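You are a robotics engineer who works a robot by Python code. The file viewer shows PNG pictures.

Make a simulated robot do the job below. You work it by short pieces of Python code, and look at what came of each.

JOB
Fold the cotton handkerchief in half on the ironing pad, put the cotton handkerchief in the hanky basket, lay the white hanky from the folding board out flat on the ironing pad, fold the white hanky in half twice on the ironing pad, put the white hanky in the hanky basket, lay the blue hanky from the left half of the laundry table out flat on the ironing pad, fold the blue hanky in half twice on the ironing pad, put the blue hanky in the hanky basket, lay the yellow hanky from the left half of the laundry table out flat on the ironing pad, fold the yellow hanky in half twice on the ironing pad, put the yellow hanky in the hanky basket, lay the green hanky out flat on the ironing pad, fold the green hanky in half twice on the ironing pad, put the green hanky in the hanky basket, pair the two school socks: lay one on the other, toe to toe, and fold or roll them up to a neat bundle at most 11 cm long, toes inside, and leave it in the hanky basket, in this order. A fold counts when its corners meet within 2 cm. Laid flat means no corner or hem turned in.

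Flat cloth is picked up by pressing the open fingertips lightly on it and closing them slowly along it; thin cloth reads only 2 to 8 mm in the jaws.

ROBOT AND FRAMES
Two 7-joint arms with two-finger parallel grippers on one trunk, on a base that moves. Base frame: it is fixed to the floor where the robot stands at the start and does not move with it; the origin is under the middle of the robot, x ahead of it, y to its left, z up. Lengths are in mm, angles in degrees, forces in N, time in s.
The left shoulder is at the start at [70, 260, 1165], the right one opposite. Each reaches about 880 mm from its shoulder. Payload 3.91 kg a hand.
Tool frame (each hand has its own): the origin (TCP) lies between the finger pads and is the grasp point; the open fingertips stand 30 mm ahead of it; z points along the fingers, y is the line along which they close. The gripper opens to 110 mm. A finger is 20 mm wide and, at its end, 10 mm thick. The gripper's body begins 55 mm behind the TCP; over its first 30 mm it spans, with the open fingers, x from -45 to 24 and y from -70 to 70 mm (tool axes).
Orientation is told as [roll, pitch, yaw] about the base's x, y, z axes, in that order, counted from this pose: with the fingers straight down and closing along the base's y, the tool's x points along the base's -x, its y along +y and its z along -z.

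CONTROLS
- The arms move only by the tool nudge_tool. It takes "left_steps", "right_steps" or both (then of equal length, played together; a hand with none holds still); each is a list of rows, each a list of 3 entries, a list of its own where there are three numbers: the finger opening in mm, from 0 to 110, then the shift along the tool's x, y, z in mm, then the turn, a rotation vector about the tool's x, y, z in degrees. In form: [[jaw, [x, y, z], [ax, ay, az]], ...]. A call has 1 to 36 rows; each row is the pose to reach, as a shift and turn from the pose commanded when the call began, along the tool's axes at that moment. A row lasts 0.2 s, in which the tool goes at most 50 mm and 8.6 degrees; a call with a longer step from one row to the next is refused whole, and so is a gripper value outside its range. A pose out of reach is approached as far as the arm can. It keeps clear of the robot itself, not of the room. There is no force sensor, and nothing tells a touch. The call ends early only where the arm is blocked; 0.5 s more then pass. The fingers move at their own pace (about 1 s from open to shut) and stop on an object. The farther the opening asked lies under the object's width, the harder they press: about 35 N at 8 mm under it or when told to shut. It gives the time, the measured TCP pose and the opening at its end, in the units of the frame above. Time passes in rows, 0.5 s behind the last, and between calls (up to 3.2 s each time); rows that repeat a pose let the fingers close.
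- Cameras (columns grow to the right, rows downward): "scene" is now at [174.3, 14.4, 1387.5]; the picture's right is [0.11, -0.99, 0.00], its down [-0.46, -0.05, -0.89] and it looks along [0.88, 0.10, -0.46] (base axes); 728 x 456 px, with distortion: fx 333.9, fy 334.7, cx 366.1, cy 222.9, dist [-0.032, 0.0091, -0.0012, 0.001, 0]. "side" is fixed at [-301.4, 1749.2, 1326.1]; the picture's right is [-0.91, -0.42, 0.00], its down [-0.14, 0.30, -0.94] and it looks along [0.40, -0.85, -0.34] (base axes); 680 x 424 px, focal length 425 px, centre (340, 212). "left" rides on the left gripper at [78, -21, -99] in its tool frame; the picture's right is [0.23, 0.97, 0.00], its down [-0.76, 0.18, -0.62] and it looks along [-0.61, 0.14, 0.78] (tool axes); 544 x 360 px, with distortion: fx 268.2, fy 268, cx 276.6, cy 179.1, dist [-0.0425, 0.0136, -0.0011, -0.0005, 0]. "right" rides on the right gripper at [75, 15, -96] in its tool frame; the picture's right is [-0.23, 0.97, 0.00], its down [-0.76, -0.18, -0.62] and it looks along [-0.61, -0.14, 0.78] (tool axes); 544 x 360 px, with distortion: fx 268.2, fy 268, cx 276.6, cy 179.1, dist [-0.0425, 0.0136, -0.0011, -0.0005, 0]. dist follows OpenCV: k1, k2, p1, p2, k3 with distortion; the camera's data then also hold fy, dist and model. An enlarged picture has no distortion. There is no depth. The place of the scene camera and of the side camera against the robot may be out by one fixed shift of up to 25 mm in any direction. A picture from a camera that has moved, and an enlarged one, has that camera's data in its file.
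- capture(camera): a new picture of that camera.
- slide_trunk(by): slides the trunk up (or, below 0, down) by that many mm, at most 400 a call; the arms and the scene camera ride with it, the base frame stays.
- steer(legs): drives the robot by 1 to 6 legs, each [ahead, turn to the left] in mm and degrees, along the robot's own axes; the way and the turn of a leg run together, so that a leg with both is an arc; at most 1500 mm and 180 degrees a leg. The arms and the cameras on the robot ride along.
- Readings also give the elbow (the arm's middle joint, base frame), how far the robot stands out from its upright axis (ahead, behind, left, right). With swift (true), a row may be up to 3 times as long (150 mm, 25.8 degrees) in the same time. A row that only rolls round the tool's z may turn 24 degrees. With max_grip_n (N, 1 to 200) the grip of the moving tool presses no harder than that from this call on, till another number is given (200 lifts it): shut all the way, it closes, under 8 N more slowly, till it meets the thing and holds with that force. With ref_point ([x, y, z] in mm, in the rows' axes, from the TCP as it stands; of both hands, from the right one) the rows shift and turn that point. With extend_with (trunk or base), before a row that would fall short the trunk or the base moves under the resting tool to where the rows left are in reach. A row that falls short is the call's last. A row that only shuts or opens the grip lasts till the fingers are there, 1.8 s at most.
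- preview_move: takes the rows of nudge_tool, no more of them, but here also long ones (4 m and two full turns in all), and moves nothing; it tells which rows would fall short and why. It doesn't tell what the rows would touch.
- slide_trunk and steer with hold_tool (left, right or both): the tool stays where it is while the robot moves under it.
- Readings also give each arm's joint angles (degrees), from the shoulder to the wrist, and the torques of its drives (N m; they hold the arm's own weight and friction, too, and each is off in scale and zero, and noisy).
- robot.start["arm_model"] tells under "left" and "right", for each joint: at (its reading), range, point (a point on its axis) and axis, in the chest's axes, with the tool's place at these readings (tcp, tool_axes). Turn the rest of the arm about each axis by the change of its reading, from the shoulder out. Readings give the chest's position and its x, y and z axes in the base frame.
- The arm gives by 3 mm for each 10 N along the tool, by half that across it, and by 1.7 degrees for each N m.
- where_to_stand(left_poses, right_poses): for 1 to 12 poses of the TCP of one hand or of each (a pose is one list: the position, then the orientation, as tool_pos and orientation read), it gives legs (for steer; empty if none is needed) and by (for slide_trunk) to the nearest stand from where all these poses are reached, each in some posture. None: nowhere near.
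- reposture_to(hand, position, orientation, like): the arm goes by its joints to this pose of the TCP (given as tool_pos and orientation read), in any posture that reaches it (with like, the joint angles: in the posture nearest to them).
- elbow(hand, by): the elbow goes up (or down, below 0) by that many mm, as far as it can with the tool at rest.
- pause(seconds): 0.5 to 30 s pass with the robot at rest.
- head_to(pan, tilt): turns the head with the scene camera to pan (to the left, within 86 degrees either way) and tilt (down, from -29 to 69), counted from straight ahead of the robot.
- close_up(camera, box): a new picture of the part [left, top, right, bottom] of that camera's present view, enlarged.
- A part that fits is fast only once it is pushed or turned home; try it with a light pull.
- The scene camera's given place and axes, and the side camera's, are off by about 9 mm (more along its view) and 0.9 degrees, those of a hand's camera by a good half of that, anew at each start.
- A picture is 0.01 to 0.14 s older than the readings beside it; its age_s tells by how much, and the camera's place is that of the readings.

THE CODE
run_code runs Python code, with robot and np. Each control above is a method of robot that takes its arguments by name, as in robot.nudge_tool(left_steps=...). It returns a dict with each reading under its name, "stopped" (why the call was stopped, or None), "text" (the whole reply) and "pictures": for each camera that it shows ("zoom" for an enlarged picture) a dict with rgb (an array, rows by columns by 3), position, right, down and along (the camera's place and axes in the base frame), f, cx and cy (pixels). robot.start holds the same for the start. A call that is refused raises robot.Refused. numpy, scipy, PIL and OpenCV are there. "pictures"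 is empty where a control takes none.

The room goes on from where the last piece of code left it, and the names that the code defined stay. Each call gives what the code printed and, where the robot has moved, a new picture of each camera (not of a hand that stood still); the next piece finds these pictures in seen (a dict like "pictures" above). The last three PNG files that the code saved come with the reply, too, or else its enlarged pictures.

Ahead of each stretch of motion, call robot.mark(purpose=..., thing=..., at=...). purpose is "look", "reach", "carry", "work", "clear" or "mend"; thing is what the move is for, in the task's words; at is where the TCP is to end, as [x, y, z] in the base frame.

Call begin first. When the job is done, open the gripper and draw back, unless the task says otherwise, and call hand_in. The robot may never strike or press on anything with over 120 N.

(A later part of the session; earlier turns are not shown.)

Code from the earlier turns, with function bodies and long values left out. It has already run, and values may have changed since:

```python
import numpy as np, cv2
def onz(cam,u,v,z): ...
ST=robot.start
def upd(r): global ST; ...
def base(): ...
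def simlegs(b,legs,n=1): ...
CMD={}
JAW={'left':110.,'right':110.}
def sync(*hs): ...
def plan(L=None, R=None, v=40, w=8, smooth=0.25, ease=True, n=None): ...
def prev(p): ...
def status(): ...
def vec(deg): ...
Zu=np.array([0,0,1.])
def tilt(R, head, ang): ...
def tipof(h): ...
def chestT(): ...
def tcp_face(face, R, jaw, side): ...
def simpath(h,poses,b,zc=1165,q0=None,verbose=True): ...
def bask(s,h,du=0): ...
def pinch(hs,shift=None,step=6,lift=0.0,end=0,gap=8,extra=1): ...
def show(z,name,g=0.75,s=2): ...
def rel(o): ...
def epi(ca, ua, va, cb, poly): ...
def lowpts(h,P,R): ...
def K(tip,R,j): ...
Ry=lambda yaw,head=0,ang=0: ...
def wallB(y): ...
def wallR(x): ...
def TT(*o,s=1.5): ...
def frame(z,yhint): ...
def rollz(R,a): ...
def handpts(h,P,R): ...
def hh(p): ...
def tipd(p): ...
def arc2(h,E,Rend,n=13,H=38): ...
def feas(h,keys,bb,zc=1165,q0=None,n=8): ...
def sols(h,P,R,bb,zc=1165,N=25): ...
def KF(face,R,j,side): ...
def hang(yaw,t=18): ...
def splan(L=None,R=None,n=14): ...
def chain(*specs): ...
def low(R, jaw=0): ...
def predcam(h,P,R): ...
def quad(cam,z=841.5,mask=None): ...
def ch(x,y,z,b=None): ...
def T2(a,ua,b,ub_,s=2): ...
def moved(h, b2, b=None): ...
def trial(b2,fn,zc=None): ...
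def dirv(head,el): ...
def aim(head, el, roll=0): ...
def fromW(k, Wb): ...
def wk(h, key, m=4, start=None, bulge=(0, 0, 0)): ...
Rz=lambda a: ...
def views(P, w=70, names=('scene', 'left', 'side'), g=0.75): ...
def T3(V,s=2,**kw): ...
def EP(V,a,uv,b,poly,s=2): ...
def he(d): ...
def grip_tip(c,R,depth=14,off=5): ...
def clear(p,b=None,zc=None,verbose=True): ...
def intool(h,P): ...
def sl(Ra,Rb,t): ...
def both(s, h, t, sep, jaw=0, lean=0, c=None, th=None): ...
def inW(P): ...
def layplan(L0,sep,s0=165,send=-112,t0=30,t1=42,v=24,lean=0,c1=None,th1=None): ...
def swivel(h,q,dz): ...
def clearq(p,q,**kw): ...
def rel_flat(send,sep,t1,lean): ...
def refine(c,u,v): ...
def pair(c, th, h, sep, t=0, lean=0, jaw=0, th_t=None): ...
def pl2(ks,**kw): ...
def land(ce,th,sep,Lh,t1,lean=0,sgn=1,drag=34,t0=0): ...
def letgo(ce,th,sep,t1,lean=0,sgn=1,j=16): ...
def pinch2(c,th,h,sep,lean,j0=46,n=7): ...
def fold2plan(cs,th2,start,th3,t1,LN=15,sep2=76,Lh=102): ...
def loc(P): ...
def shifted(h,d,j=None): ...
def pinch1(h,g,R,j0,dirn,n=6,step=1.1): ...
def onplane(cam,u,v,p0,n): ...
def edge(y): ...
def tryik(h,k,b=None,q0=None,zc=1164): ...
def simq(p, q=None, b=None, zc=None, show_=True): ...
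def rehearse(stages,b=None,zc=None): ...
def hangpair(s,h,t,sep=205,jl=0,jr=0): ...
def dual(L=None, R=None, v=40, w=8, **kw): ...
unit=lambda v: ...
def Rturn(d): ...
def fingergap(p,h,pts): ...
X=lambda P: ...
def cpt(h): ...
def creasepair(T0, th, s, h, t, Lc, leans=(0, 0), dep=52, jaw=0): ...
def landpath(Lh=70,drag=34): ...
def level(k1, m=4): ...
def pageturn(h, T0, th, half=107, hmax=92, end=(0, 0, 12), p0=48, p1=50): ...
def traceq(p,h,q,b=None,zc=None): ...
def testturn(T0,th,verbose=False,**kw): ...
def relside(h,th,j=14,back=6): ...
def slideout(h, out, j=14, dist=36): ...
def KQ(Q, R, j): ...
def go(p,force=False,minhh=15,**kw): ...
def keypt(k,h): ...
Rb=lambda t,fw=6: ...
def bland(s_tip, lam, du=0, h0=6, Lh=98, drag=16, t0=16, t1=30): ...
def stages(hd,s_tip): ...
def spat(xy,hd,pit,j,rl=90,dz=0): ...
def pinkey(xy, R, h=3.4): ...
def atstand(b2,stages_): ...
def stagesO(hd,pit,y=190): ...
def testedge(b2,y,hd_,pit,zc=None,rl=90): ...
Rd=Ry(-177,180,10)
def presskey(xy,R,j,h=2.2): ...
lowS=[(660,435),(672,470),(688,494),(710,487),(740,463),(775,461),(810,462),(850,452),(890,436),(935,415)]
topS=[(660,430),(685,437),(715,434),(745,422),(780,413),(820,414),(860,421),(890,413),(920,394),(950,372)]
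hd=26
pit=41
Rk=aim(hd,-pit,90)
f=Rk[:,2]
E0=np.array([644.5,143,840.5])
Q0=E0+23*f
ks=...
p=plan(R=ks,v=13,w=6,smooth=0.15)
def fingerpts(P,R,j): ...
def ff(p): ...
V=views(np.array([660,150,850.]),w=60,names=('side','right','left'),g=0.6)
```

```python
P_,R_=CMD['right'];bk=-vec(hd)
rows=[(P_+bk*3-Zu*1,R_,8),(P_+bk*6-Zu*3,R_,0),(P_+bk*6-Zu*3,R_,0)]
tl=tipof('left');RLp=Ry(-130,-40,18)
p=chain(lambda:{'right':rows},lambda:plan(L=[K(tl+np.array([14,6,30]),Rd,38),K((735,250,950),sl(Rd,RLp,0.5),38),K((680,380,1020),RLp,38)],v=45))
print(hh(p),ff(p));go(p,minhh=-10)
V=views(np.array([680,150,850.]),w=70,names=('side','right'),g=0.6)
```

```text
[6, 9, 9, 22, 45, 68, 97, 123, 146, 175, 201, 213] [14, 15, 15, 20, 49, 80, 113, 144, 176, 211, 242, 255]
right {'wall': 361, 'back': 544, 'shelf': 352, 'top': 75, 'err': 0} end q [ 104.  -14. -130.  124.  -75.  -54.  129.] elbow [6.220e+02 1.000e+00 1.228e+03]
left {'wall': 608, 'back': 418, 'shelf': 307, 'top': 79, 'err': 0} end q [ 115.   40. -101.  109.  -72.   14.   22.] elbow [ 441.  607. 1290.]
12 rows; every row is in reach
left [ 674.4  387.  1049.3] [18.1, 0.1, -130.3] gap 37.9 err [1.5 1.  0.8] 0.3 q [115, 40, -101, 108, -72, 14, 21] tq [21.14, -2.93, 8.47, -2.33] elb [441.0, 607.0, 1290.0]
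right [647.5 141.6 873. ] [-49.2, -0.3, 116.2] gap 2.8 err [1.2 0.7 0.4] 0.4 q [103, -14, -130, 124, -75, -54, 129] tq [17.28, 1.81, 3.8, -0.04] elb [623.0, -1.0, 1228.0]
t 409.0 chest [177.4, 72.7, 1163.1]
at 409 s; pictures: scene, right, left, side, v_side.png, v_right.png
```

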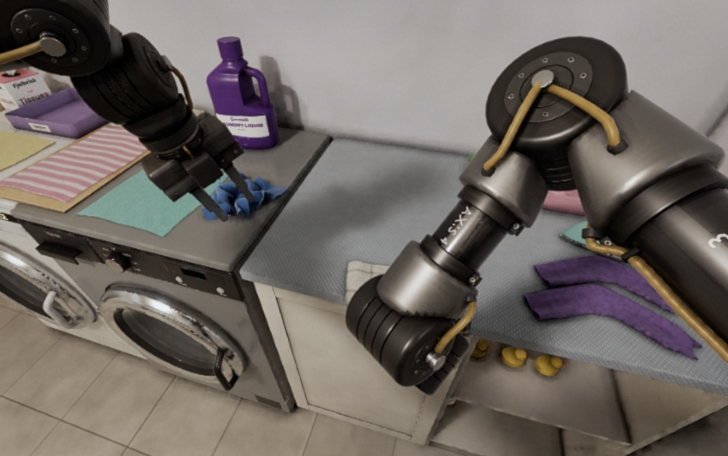

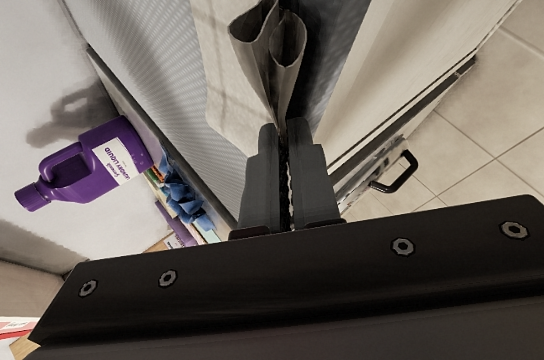

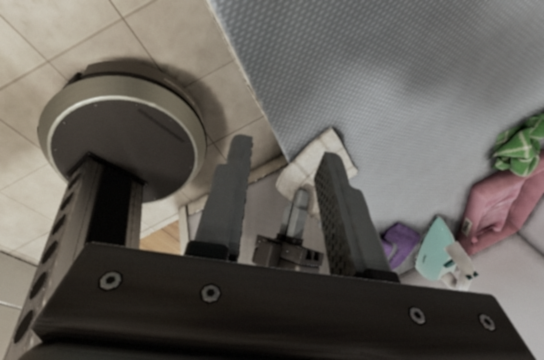

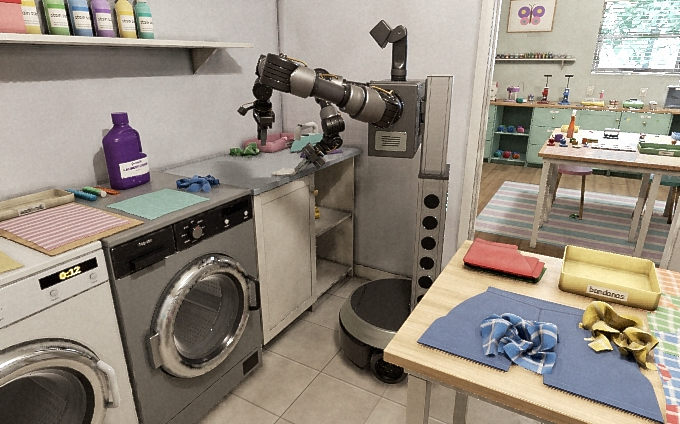

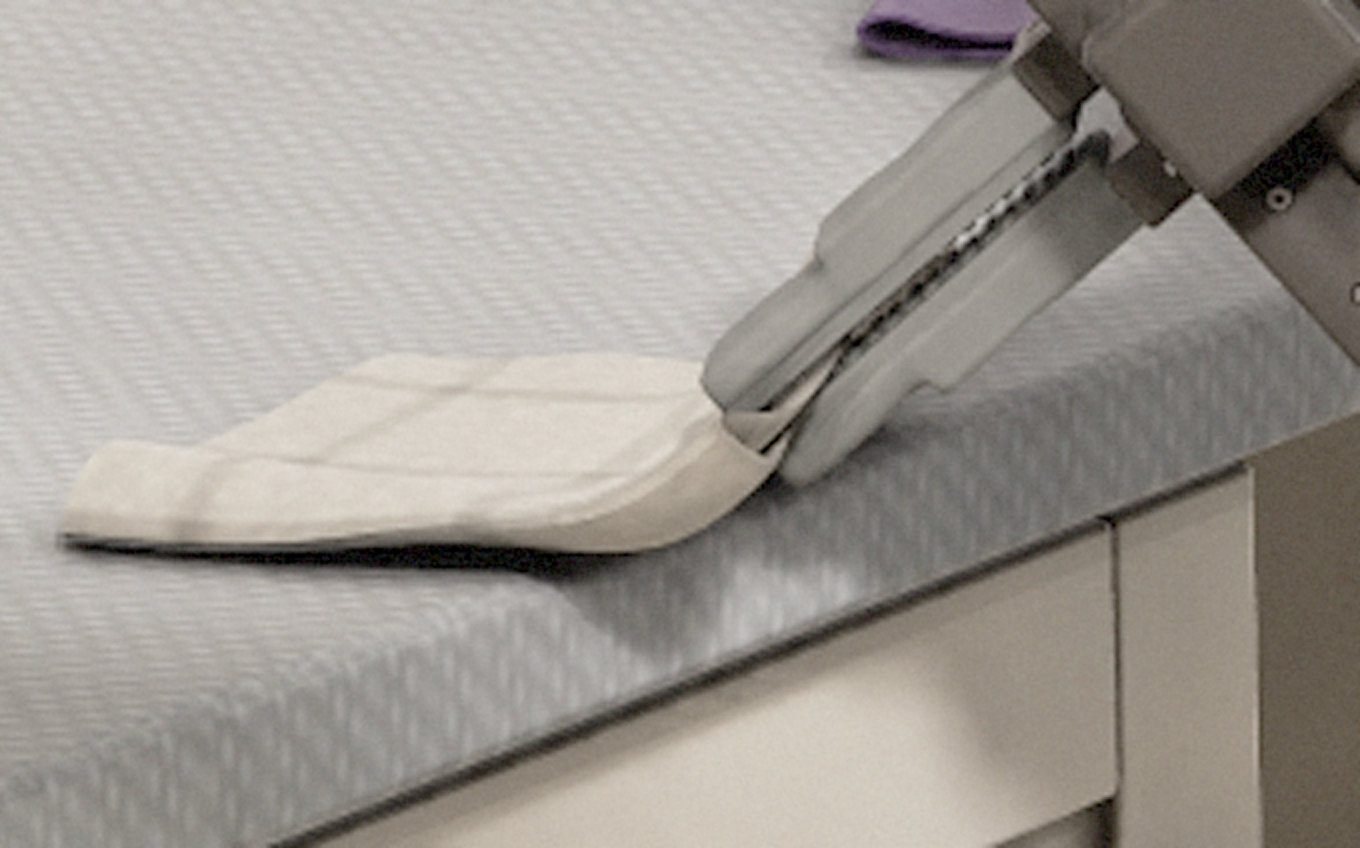

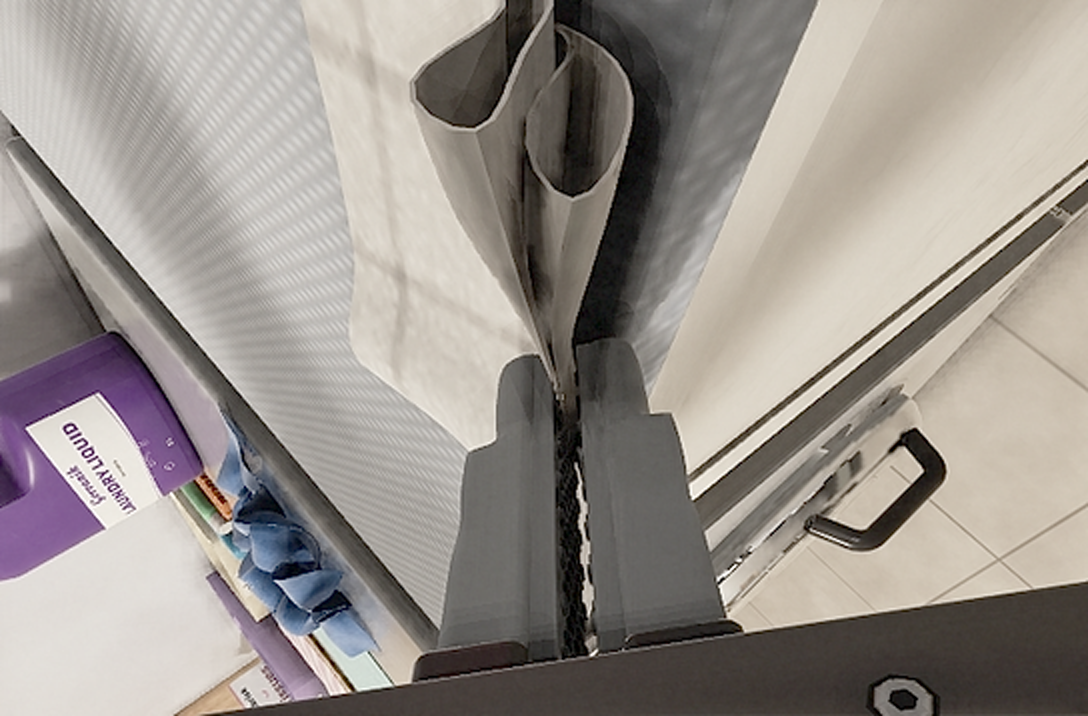

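```python
lam=22
Rhang=tilt(tilt(Ry(80),80,lam),-10,14)
liftk=[K((676,150,885),aim(hd,-50,90),0),K((715,140,955),sl(aim(hd,-50,90),Rhang,0.7),0),K((765,95,1020),Rhang,0)]
legs=[[165,22]]
def to_basket(s_tip,**kw):
    ks=bland(s_tip,lam,**kw);t_=tipof('right');R0_=CMD['right'][1];t1=ks[0][0]+30*ks[0][1][:,2]
    return [K(t_*0.55+t1*0.45+np.array([45,0,45]),sl(R0_,ks[0][1],0.5),0),K(t1+np.array([0,55,25]),sl(R0_,ks[0][1],0.92),0),ks[0]],ks[1:]
def after(p):
    for h in p: CMD[h]=p[h][-1][:2];JAW[h]=p[h][-1][2]
sv2=dict(CMD),dict(JAW),{h:ST[h+'_joint angles'] for h in CMD}
try:
    p=plan(R=liftk,v=35);clear(p);q=simq(p);after(p);ST['right_joint angles']=q['right']
    b2=simlegs(base(),legs)[-1];print(b2)
    atstand(b2,[('carry',lambda:plan(R=to_basket(188)[0],v=42)),('land',lambda:plan(R=bland(188,lam)[1:],v=22))])
finally:
    CMD.update(sv2[0]);JAW.update(sv2[1])
    for h in CMD: ST[h+'_joint angles']=sv2[2][h]
```

```text
right {'wall': 225, 'back': 433, 'shelf': 300, 'top': 84, 'err': 0} end q [ 118.   22. -108.  105.  -57.    5.  103.] elbow [ 629. -230. 1324.]
   right margin [52, 14, 22, 20, 15, 68, 54] err 0.4
[330.71909301 130.88421166  31.78162827]
carry 22 rows, hh 238
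right {'wall': 33, 'back': 98, 'shelf': 78, 'top': 177, 'err': 35} end q [ 160.   86. -147.   48.  -78.  -19.   78.] elbow [ 758. -353. 1193.]
   right margin [5, 48, 0, 22, 0, 93, 52] err 34.5
land 9 rows, hh 854
right {'wall': 39, 'back': 71, 'shelf': 238, 'top': 58, 'err': 0} end q [ 119.   72. -147.   66.  -67.   -8.  104.] elbow [ 823. -287. 1205.]
   right margin [12, 60, 0, 48, 7, 96, 68] err 0.4
at 409 s; pictures: none, as the robot has not moved
```

```python
def to_basket(s_tip,**kw):
    ks=bland(s_tip,lam,**kw);R0_=CMD['right'][1];t1=ks[0][0]+30*ks[0][1][:,2]
    return [K((1060,-120,1025),sl(R0_,ks[0][1],0.45),0),K((1092,-290,1012),sl(R0_,ks[0][1],0.85),0),ks[0]],ks[1:]
def tryb(legs,s_tip=188):
    sv2=dict(CMD),dict(JAW),{h:ST[h+'_joint angles'] for h in CMD}
    try:
        p=plan(R=liftk,v=35);q=simq(p,show_=False);after(p);ST['right_joint angles']=q['right']
        b2=simlegs(base(),legs)[-1];print('====',b2.round(0))
        atstand(b2,[('carry',lambda:plan(R=to_basket(s_tip)[0],v=42)),('land',lambda:plan(R=bland(s_tip,lam)[1:],v=22))])
    finally:
        CMD.update(sv2[0]);JAW.update(sv2[1])
        for h in CMD: ST[h+'_joint angles']=sv2[2][h]
tryb([[168,6]]);tryb([[168,0]]);tryb([[168,12]])
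```

```text
==== [341. 110.  16.]
carry 18 rows, hh 238
right {'wall': 33, 'back': 99, 'shelf': 75, 'top': 177, 'err': 0} end q [ 119.   61. -131.   53.  -66.    1.  100.] elbow [ 749. -376. 1244.]
   right margin [46, 48, 16, 36, 11, 111, 59] err 0.4
land 9 rows, hh 683
right {'wall': 39, 'back': 71, 'shelf': 237, 'top': 58, 'err': 0} end q [ 102.   44. -133.   56.  -67.   -2.  108.] elbow [ 820. -284. 1201.]
   right margin [53, 67, 14, 52, 17, 113, 64] err 0.5
==== [343. 101.  10.]
carry 17 rows, hh 235
right {'wall': 33, 'back': 99, 'shelf': 76, 'top': 177, 'err': 0} end q [ 113.   50. -131.   49.  -64.    6.  102.] elbow [ 749. -370. 1248.]
   right margin [50, 47, 16, 39, 14, 109, 57] err 0.4
land 9 rows, hh 616
right {'wall': 39, 'back': 71, 'shelf': 236, 'top': 58, 'err': 0} end q [  99.   32. -133.   47.  -66.    3.  107.] elbow [ 814. -268. 1191.]
   right margin [58, 55, 14, 45, 18, 110, 65] err 0.5
==== [339. 118.  22.]
carry 20 rows, hh 239
right {'wall': 33, 'back': 99, 'shelf': 72, 'top': 177, 'err': 0} end q [ 126.   71. -132.   54.  -70.   -5.   94.] elbow [ 750. -375. 1231.]
   right margin [41, 48, 15, 32, 6, 107, 63] err 0.5
land 9 rows, hh 749
right {'wall': 39, 'back': 71, 'shelf': 237, 'top': 58, 'err': 0} end q [ 105.   56. -133.   62.  -68.   -6.  107.] elbow [ 824. -292. 1203.]
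   right margin [46, 76, 14, 54, 15, 108, 65] err 0.3
at 409 s; pictures: none, as the robot has not moved
```

```python
status()
print(base())
for n in ['liftk','lam']:
    print(n, globals()[n])
```

```text
left [ 674.4  387.  1049.3] [18.1, 0.1, -130.3] gap 37.9 err [1.5 1.  0.8] 0.3 q [115, 40, -101, 108, -72, 14, 21] tq [21.14, -2.93, 8.47, -2.33] elb [441.0, 607.0, 1290.0]
right [647.5 141.6 873. ] [-49.2, -0.3, 116.2] gap 2.8 err [1.2 0.7 0.4] 0.4 q [103, -14, -130, 124, -75, -54, 129] tq [17.28, 1.81, 3.8, -0.04] elb [623.0, -1.0, 1228.0]
t 409.0 chest [177.4, 72.7, 1163.1]
[177.4         72.7          9.78162827]
liftk [(array([658.6679897 , 141.54661375, 907.98133329]), array([[ 4.38371147e-01, -6.88516185e-01,  5.77733677e-01],
       [-8.98794046e-01, -3.35811781e-01,  2.81779542e-01],
       [ 1.42727521e-16, -6.42787610e-01, -7.66044443e-01]]), 0), (array([703.68386248, 131.05291728, 981.30389216]), array([[ 0.09987926, -0.92072843,  0.37720458],
       [-0.95430973,  0.01865943,  0.29823609],
       [-0.28163287, -0.38975761, -0.87679641]]), 0), (array([ 756.42155656,   85.10104591, 1046.98927595]), array([[-0.07175506, -0.95555475,  0.28594811],
       [-0.92883481,  0.16849008,  0.32996514],
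       [-0.36347918, -0.2419219 , -0.89964253]]), 0)]
lam 22
at 409 s; pictures: none, as the robot has not moved
```

```python
robot.mark(purpose='carry',thing='white hanky',at=[1100,-400,880])
r=go(plan(R=liftk,v=35))
status()
V=views(tipof('right')-Zu*50 if callable(tipof) else None,110,('scene','left','side'))
```

```text
right {'wall': 225, 'back': 433, 'shelf': 300, 'top': 84, 'err': 0} end q [ 118.   22. -108.  105.  -57.    5.  103.] elbow [ 629. -230. 1324.]
9 rows; every row is in reach
left [ 674.7  386.9 1049. ] [18.0, 0.1, -130.3] gap 37.9 err [1.8 0.9 0.5] 0.3 q [115, 40, -101, 108, -72, 14, 21] tq [21.38, -3.92, 8.65, -1.76] elb [441.0, 607.0, 1290.0]
right [ 757.    85.2 1046.2] [-15.2, -21.5, 85.8] gap 2.8 err [ 0.6  0.1 -0.8] 0.3 q [118, 22, -108, 105, -57, 4, 103] tq [21.29, -0.99, 7.01, -3.47] elb [629.0, -231.0, 1323.0]
t 411.2 chest [177.6, 72.7, 1162.6]
left [ 674.7  386.9 1049. ] [18.0, 0.1, -130.3] gap 37.9 err [1.8 0.9 0.5] 0.3 q [115, 40, -101, 108, -72, 14, 21] tq [21.38, -3.92, 8.65, -1.76] elb [441.0, 607.0, 1290.0]
right [ 757.    85.2 1046.2] [-15.2, -21.5, 85.8] gap 2.8 err [ 0.6  0.1 -0.8] 0.3 q [118, 22, -108, 105, -57, 4, 103] tq [21.29, -0.99, 7.01, -3.47] elb [629.0, -231.0, 1323.0]
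t 411.2 chest [177.6, 72.7, 1162.6]
at 413 s; pictures: scene, right, side, v_scene.png, v_left.png, v_side.png
```

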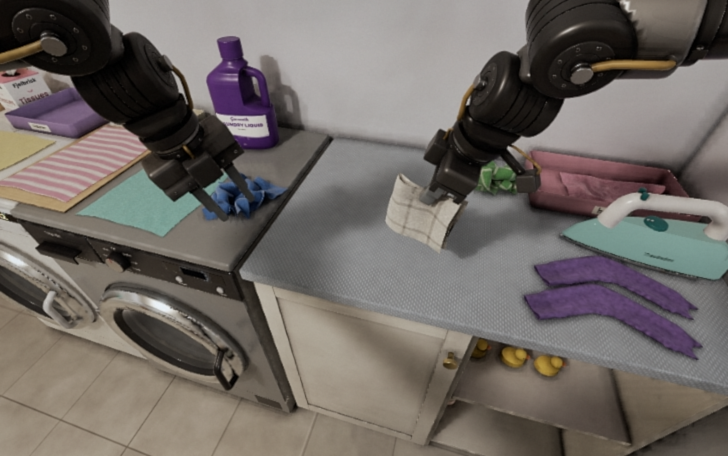

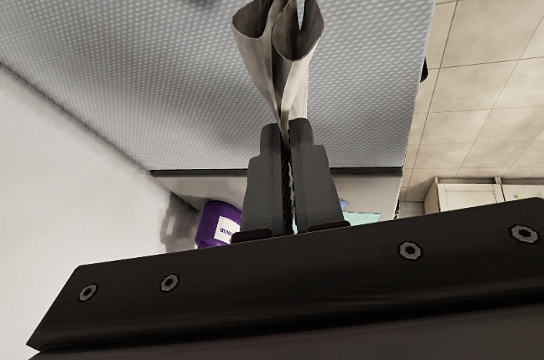

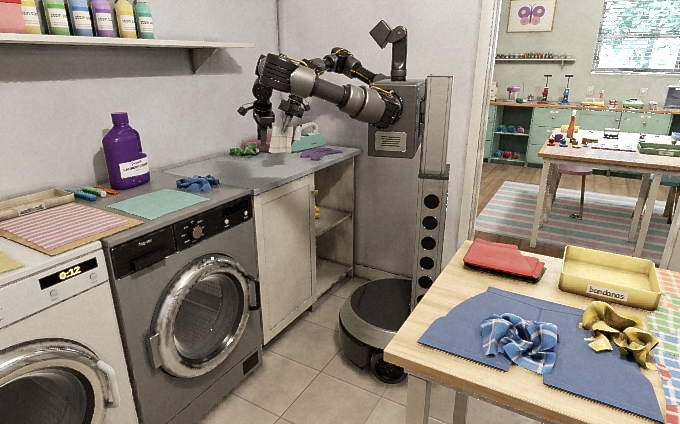

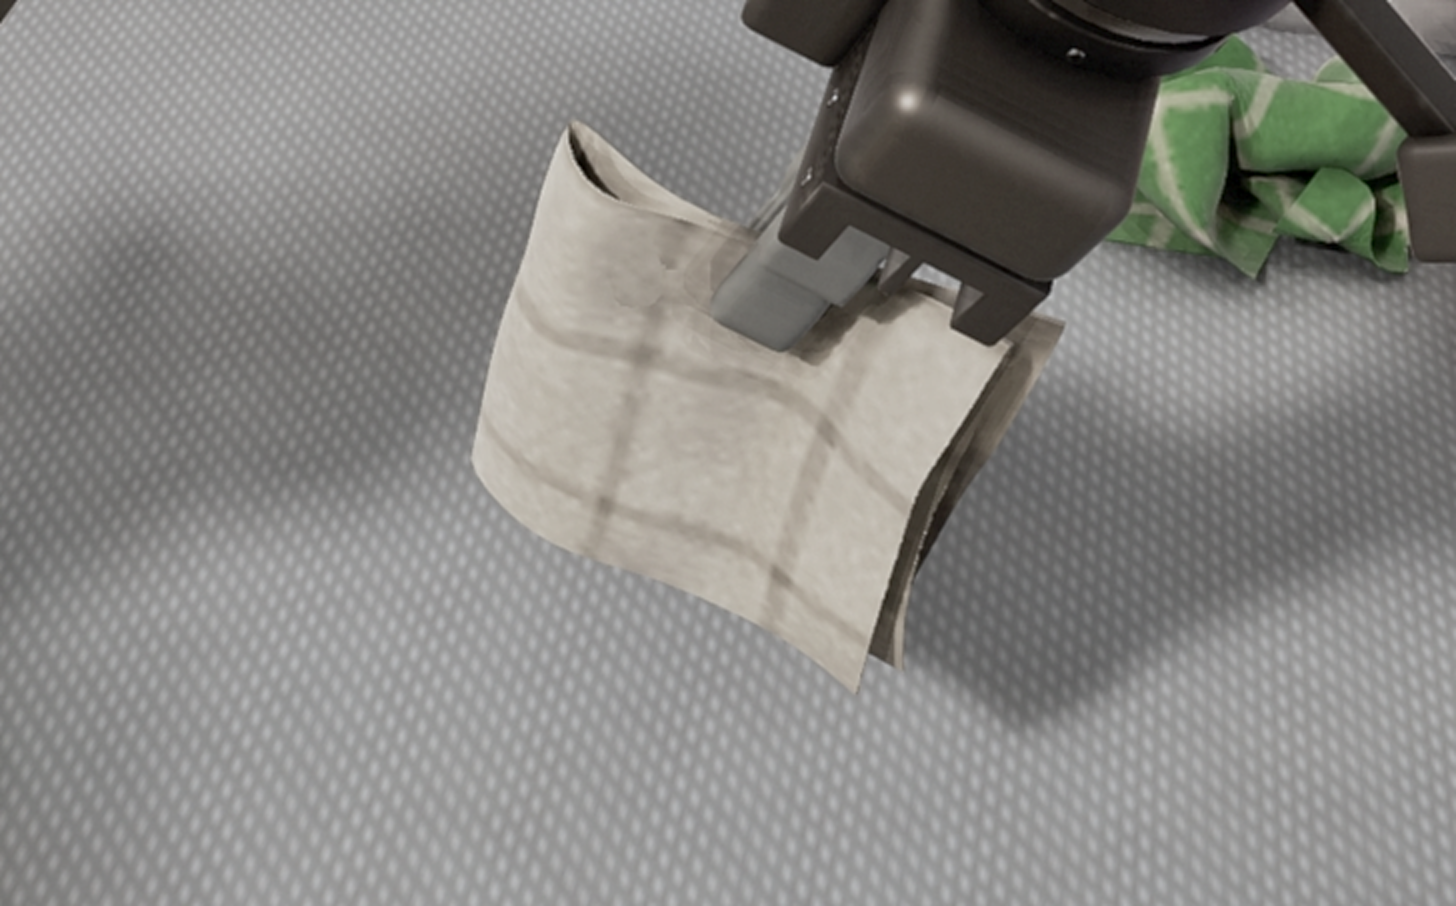

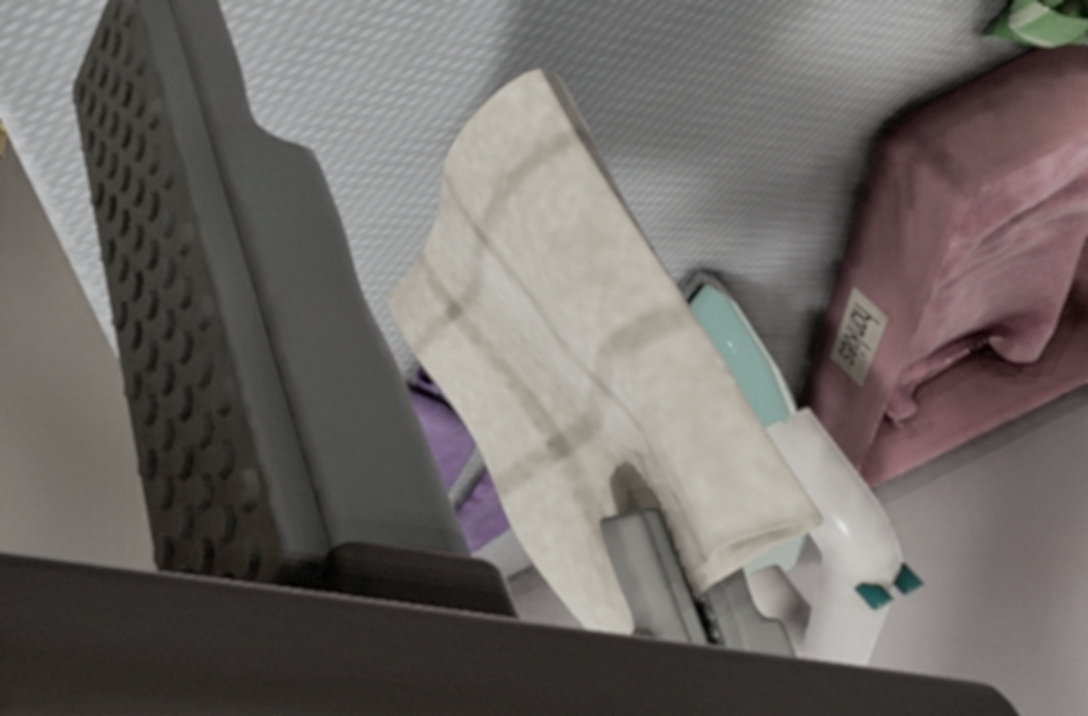

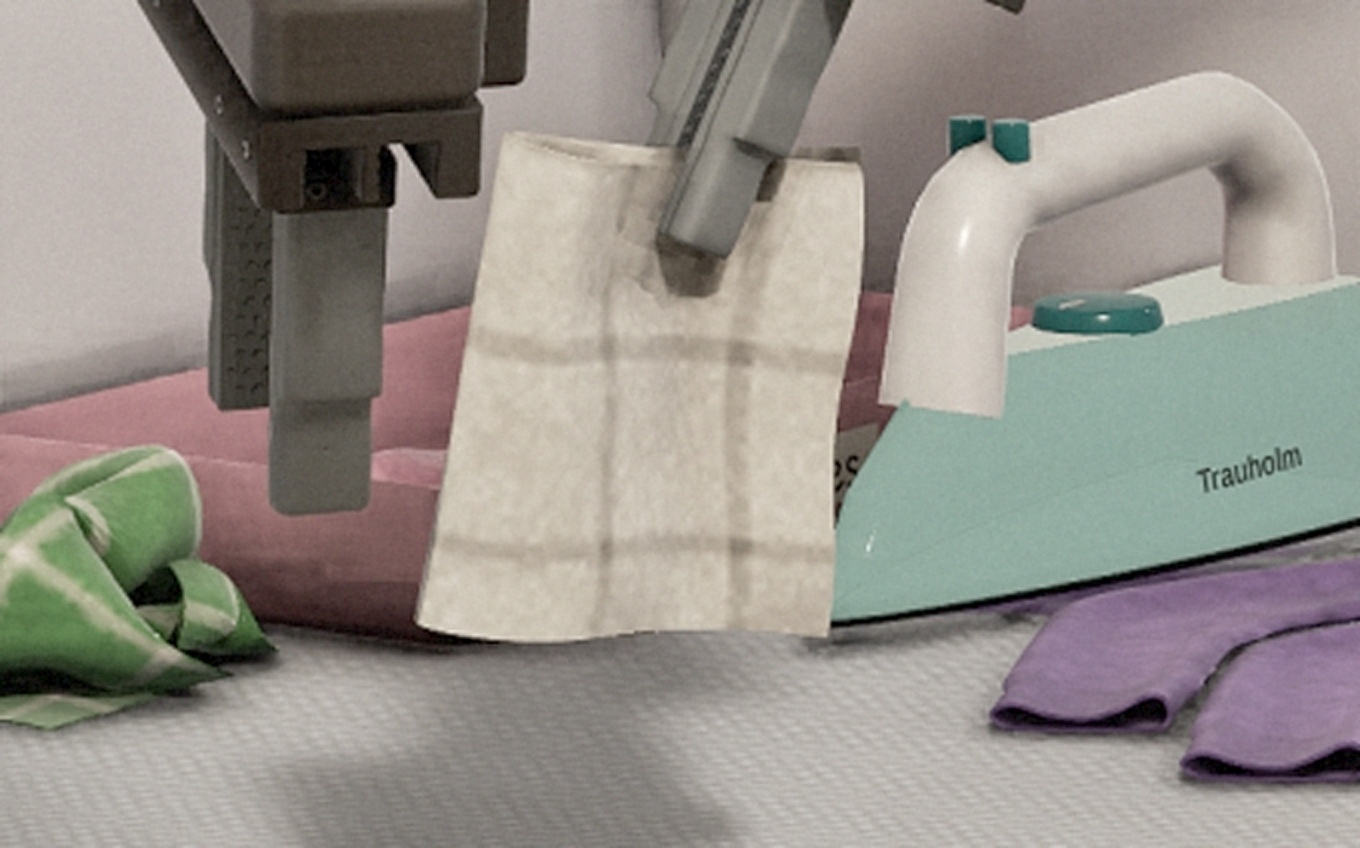

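```python
upd(robot.steer(legs=[[168,12]])); sync()
print(base())
ks,rest=to_basket(188)
p=plan(R=ks,v=42)
r=go(p)
status()
V=views(tipof('right')-Zu*70,130,('scene','side'))
```

```text
[337.4        117.3         21.73437949]
right {'wall': 33, 'back': 99, 'shelf': 73, 'top': 177, 'err': 0} end q [ 125.   71. -132.   54.  -70.   -4.   94.] elbow [ 750. -375. 1231.]
20 rows; every row is in reach
left [ 759.3  528.1 1049.1] [18.0, 0.1, -118.4] gap 37.9 err [ 0.6  0.7 -0.6] 0.1 q [115, 40, -101, 108, -72, 14, 21] tq [21.93, -3.01, 7.93, -2.19] elb [486.0, 695.0, 1290.0]
right [1078.4 -471.3 1000. ] [-17.2, -20.8, 1.6] gap 2.8 err [1.  0.1 0.3] 0.3 q [124, 71, -129, 53, -71, -5, 93] tq [13.38, -14.9, 5.38, -2.46] elb [753.0, -371.9, 1229.0]
t 420.2 chest [338.1, 117.8, 1162.5]
left [ 759.3  528.1 1049.1] [18.0, 0.1, -118.4] gap 37.9 err [ 0.6  0.7 -0.6] 0.1 q [115, 40, -101, 108, -72, 14, 21] tq [21.93, -3.01, 7.93, -2.19] elb [486.0, 695.0, 1290.0]
right [1078.4 -471.3 1000. ] [-17.2, -20.8, 1.6] gap 2.8 err [1.  0.1 0.3] 0.3 q [124, 71, -129, 53, -71, -5, 93] tq [13.38, -14.9, 5.38, -2.46] elb [753.0, -371.9, 1229.0]
t 420.2 chest [338.1, 117.8, 1162.5]
at 420 s; pictures: scene, right, left, side, v_scene.png, v_side.png
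```

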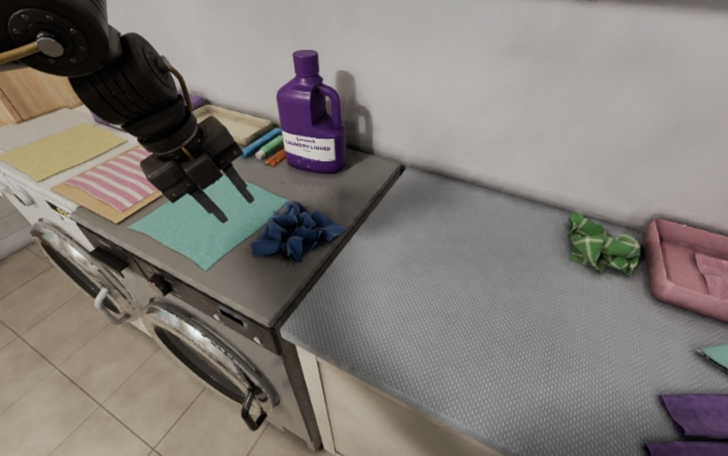

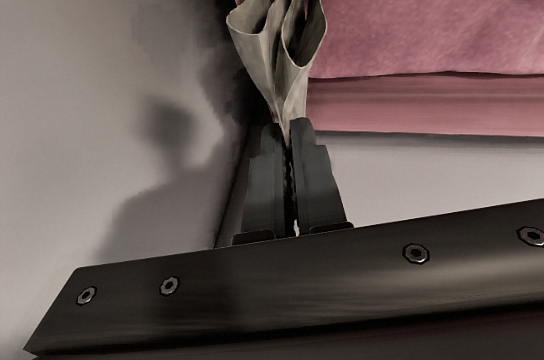

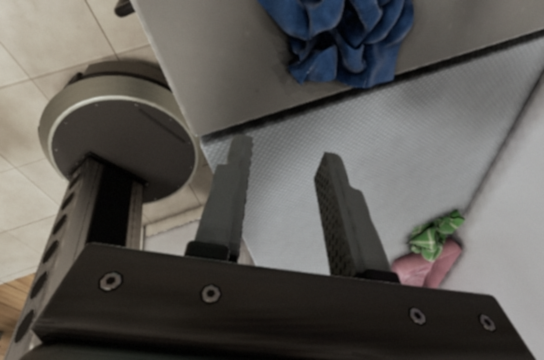

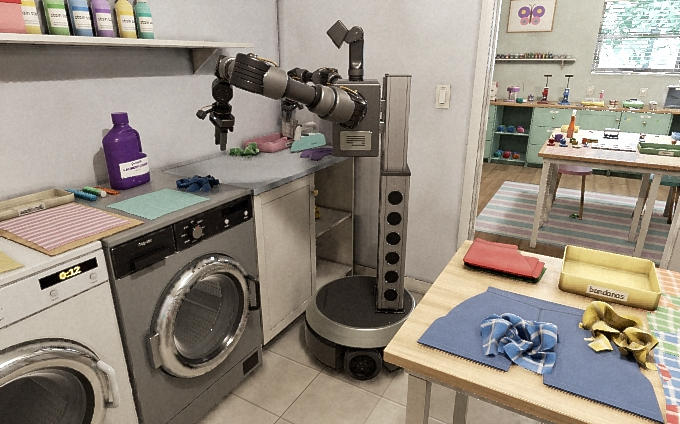

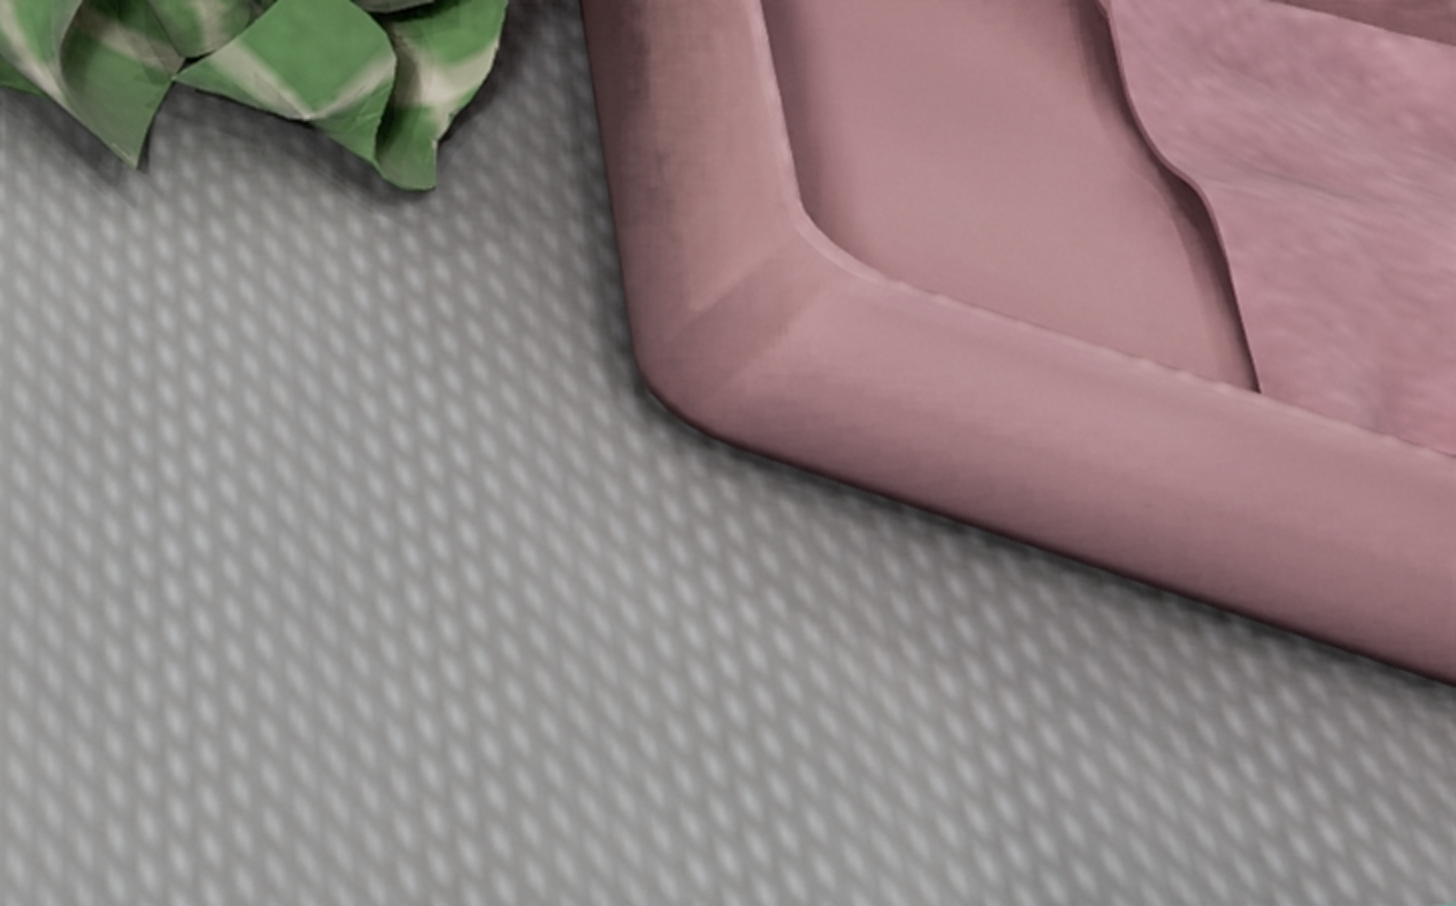

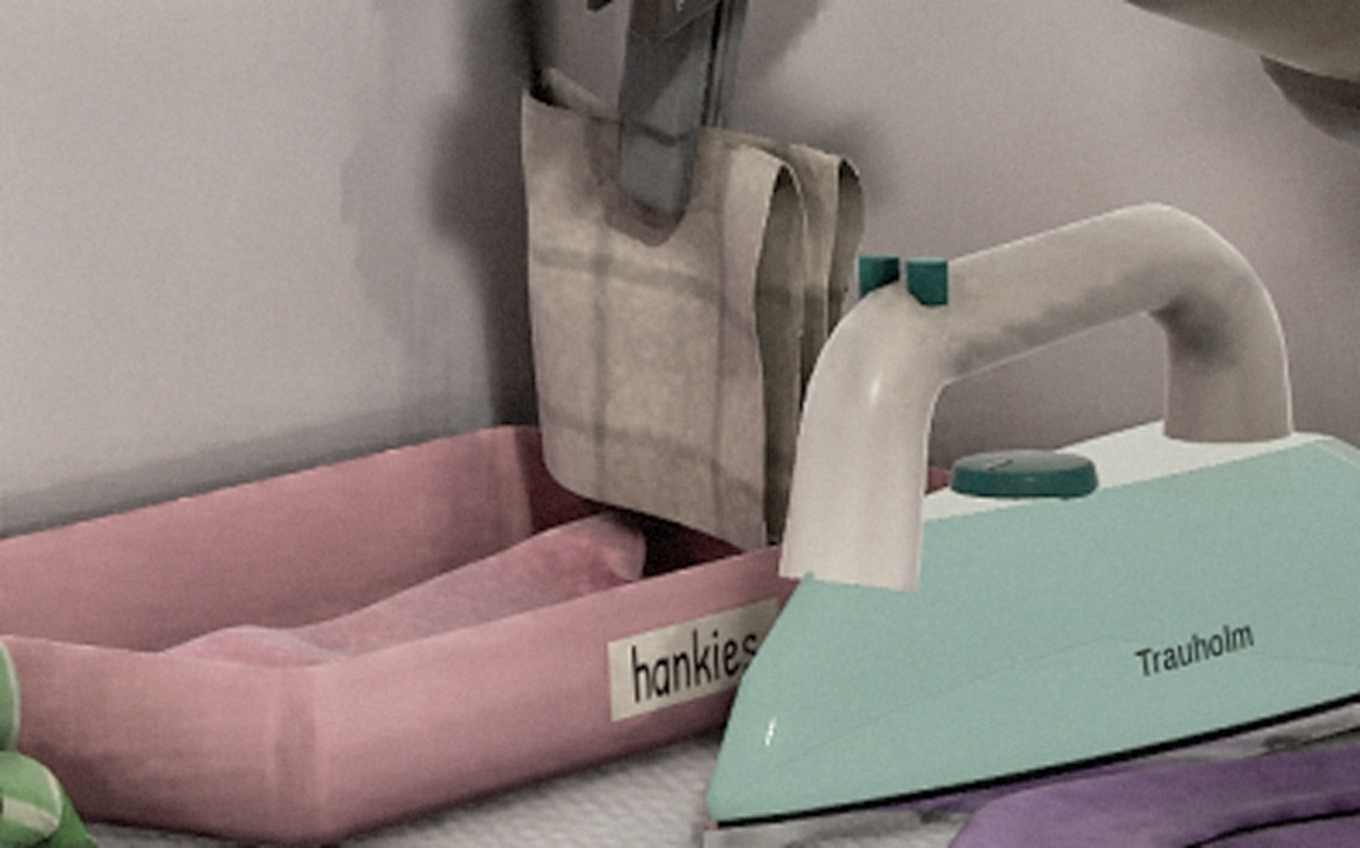

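```python
upd(robot.head_to(pan=-48,tilt=36))
V=views(tipof('right')-Zu*70,150,('scene',))
print(bask(286,0),bask(188,0))
```

```text
[1089.56558653 -460.03829263  843.        ] [1097.59556038 -362.36782872  843.        ]
at 422 s; pictures: scene, side, v_scene.png
```

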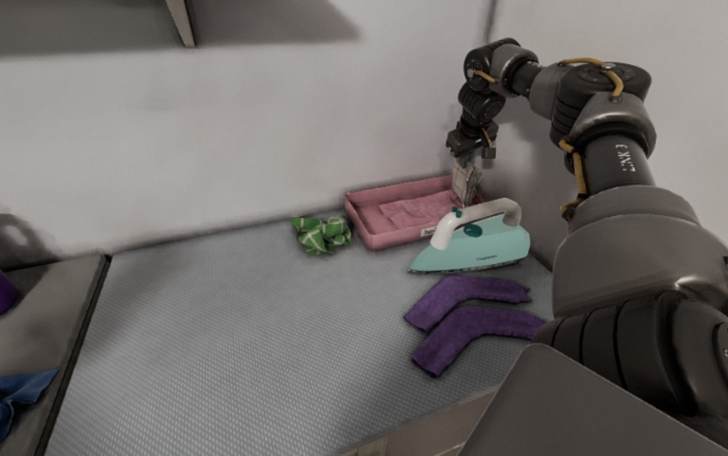

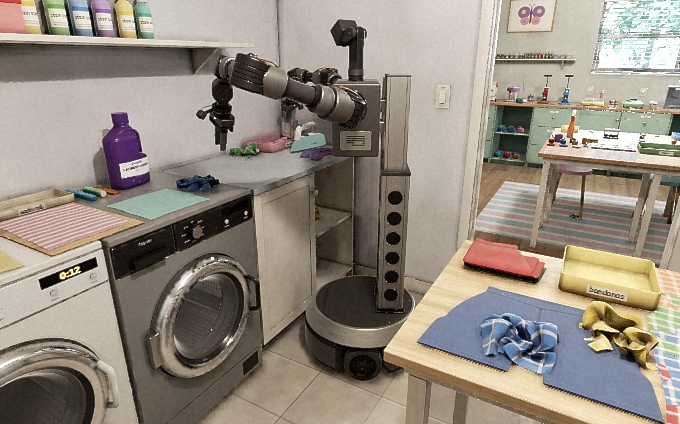

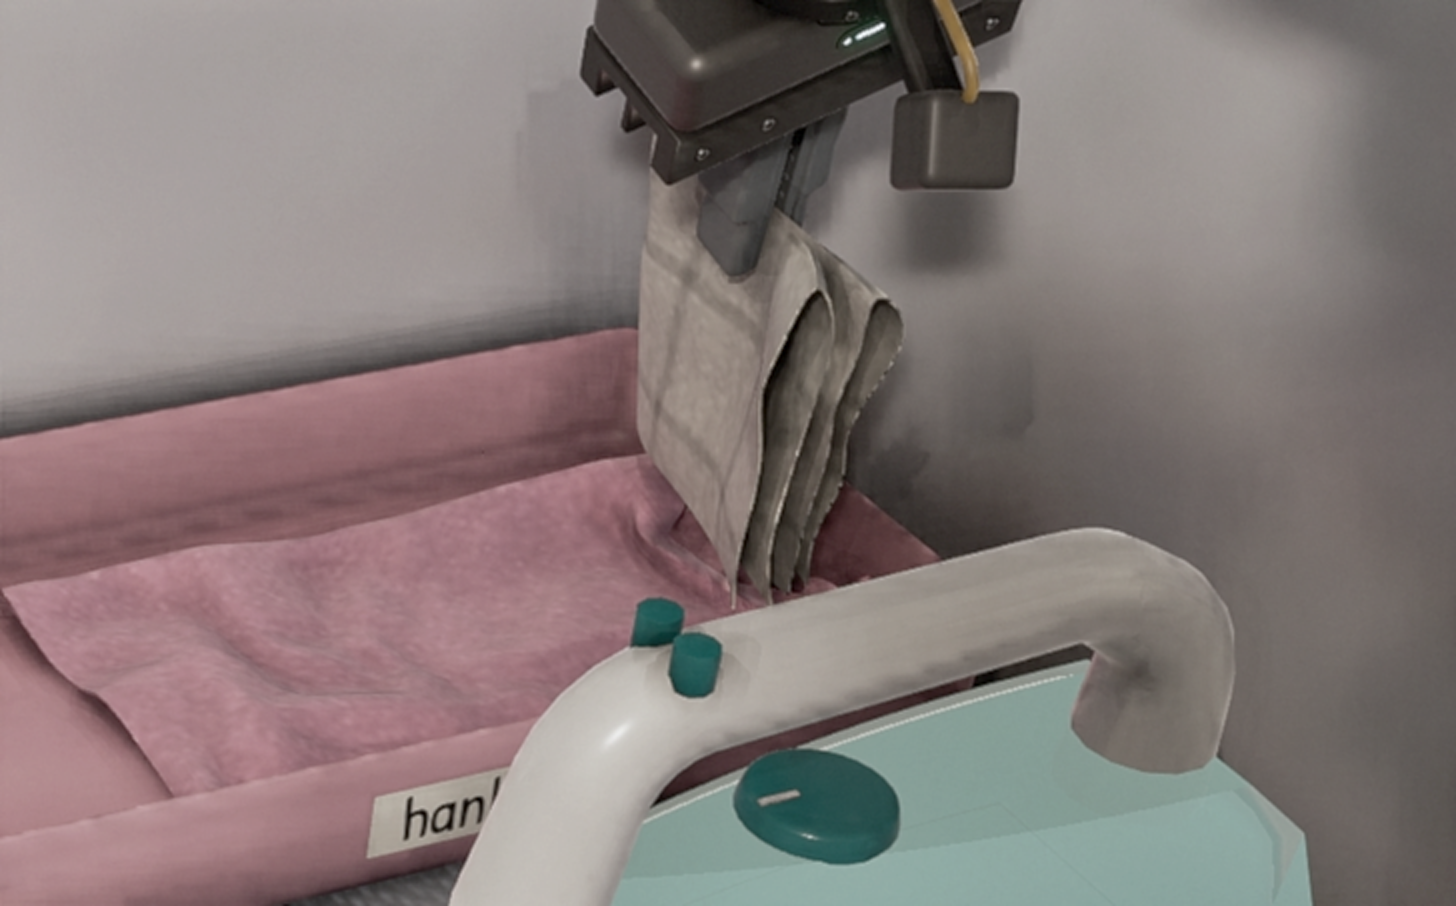

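```python
V=views(tipof('right')-Zu*70,110,('scene','side'))
print(tipof('right'))
for k in rest: print(np.round(k[0]+30*k[1][:,2]),np.round(k[1][:,2],2),np.round(k[1][:,1],2))
```

```text
[1087.92681636 -479.97104037  973.        ]
[1089. -466.  949.] [ 0.34 -0.3  -0.89] [ 0.06  0.95 -0.3 ]
[1091. -438.  931.] [ 0.31 -0.32 -0.9 ] [ 0.02  0.95 -0.33]
[1094. -410.  898.] [ 0.26 -0.36 -0.9 ] [-0.06  0.92 -0.39]
[1096. -380.  873.] [ 0.22 -0.4  -0.89] [-0.13  0.89 -0.43]
[1098. -362.  861.] [ 0.2  -0.42 -0.89] [-0.15  0.88 -0.45]
at 422 s; pictures: v_scene.png, v_side.png
```

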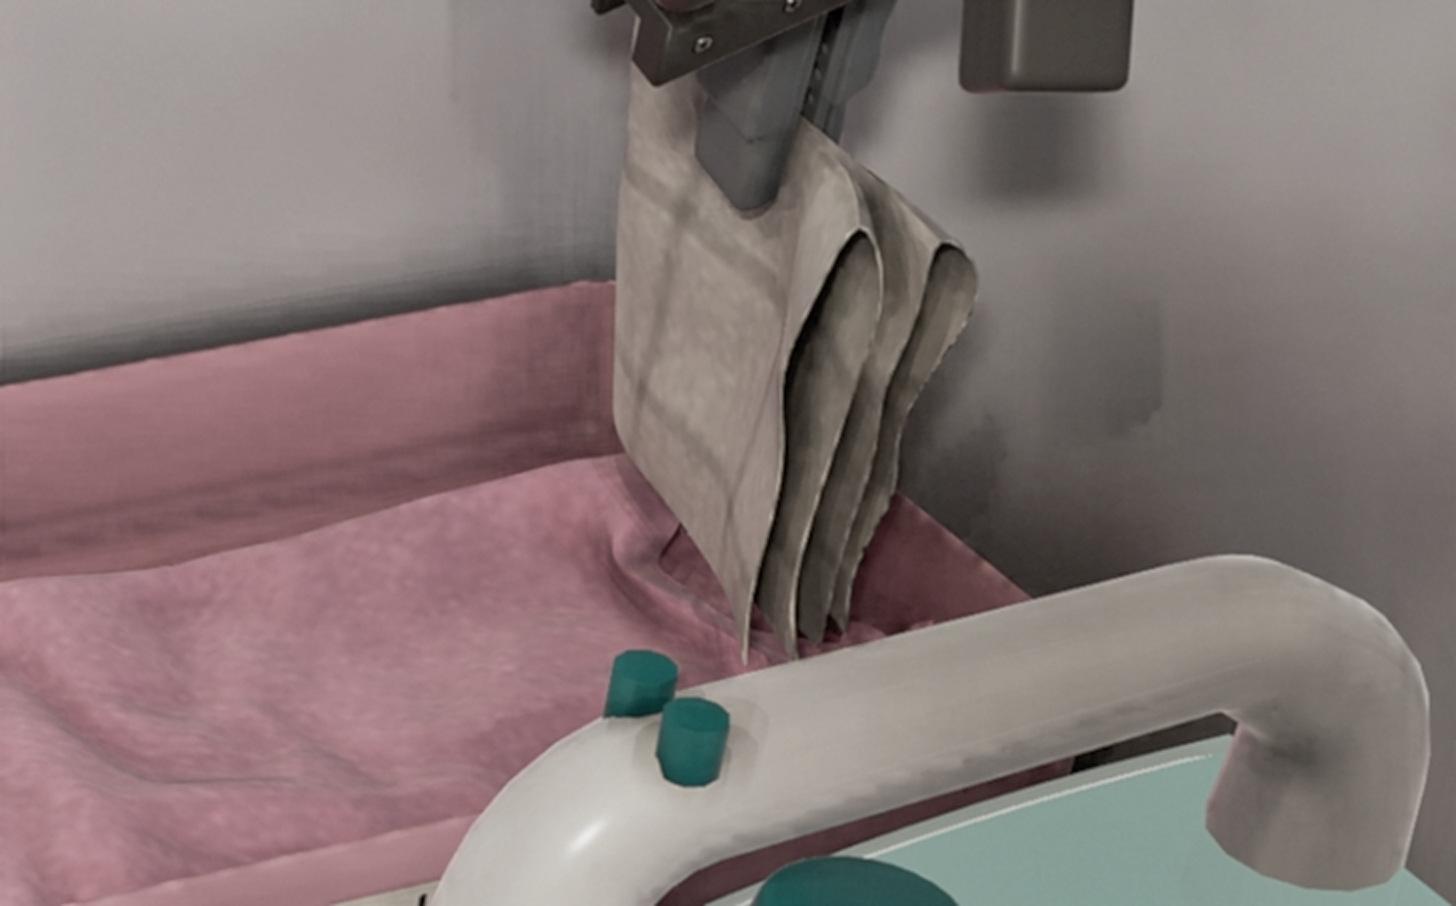

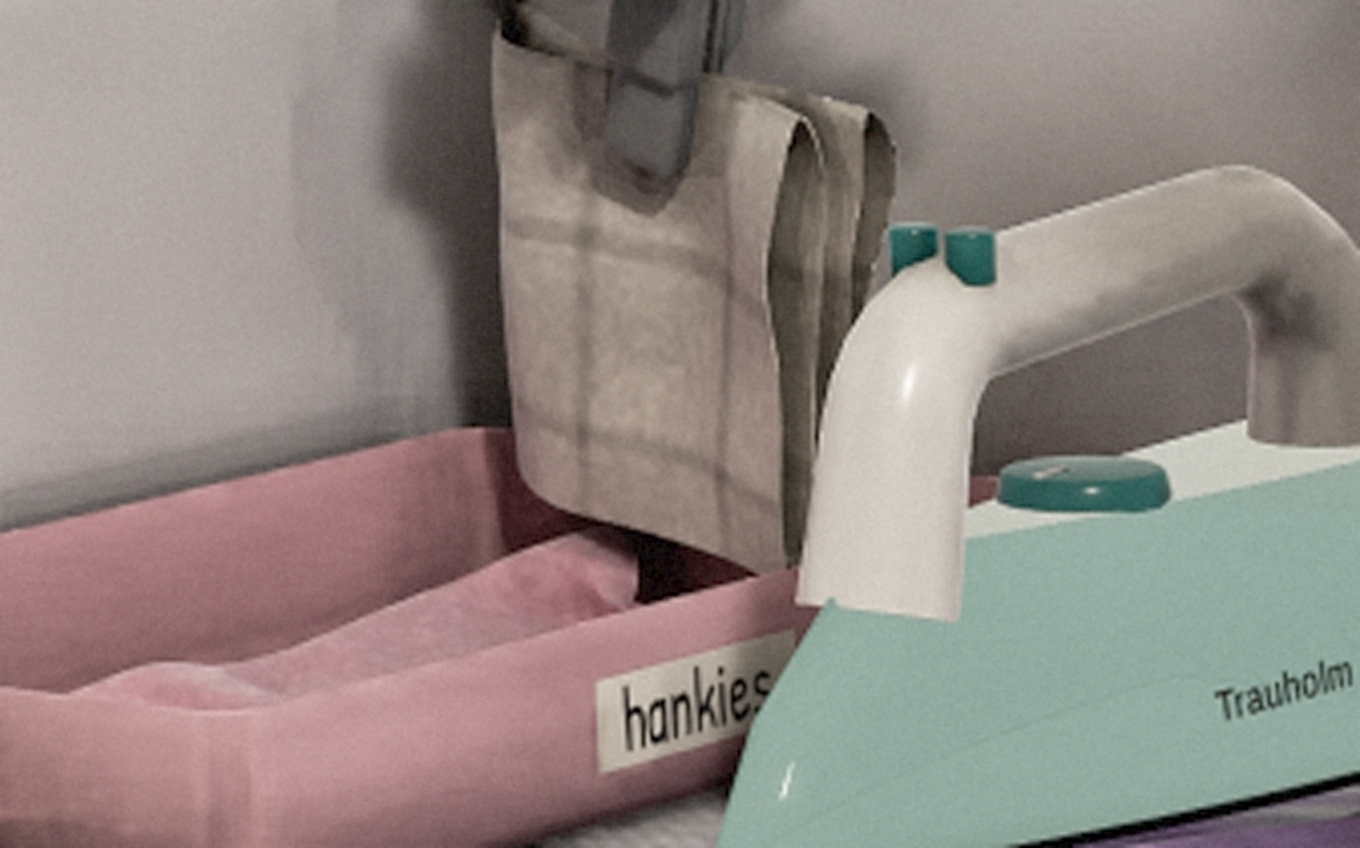

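```python
print('far bottom',T3(V,scene=(620,440),side=(522,480)))
print('near bottom',T3(V,scene=(745,664),side=(786,578)))
print('tip',T3(V,scene=(742,208),side=(648,180)))
print('ripple',T3(V,scene=(600,458),side=(590,530)))
print('crease near',T3(V,scene=(860,228),side=(800,115)))
```

```text
far bottom (array([1136. , -484.7,  885.4]), [4.6, 4.6])
near bottom (array([1049.1, -460.6,  873.4]), [1.0, 1.0])
tip (array([1089.6, -469.8,  968.5]), [0.1, 0.1])
ripple (array([1121.9, -477.5,  880.5]), [5.9, 5.9])
crease near (array([1036.6, -454.1,  990.1]), [1.5, 1.5])
at 422 s; pictures: none, as the robot has not moved
```

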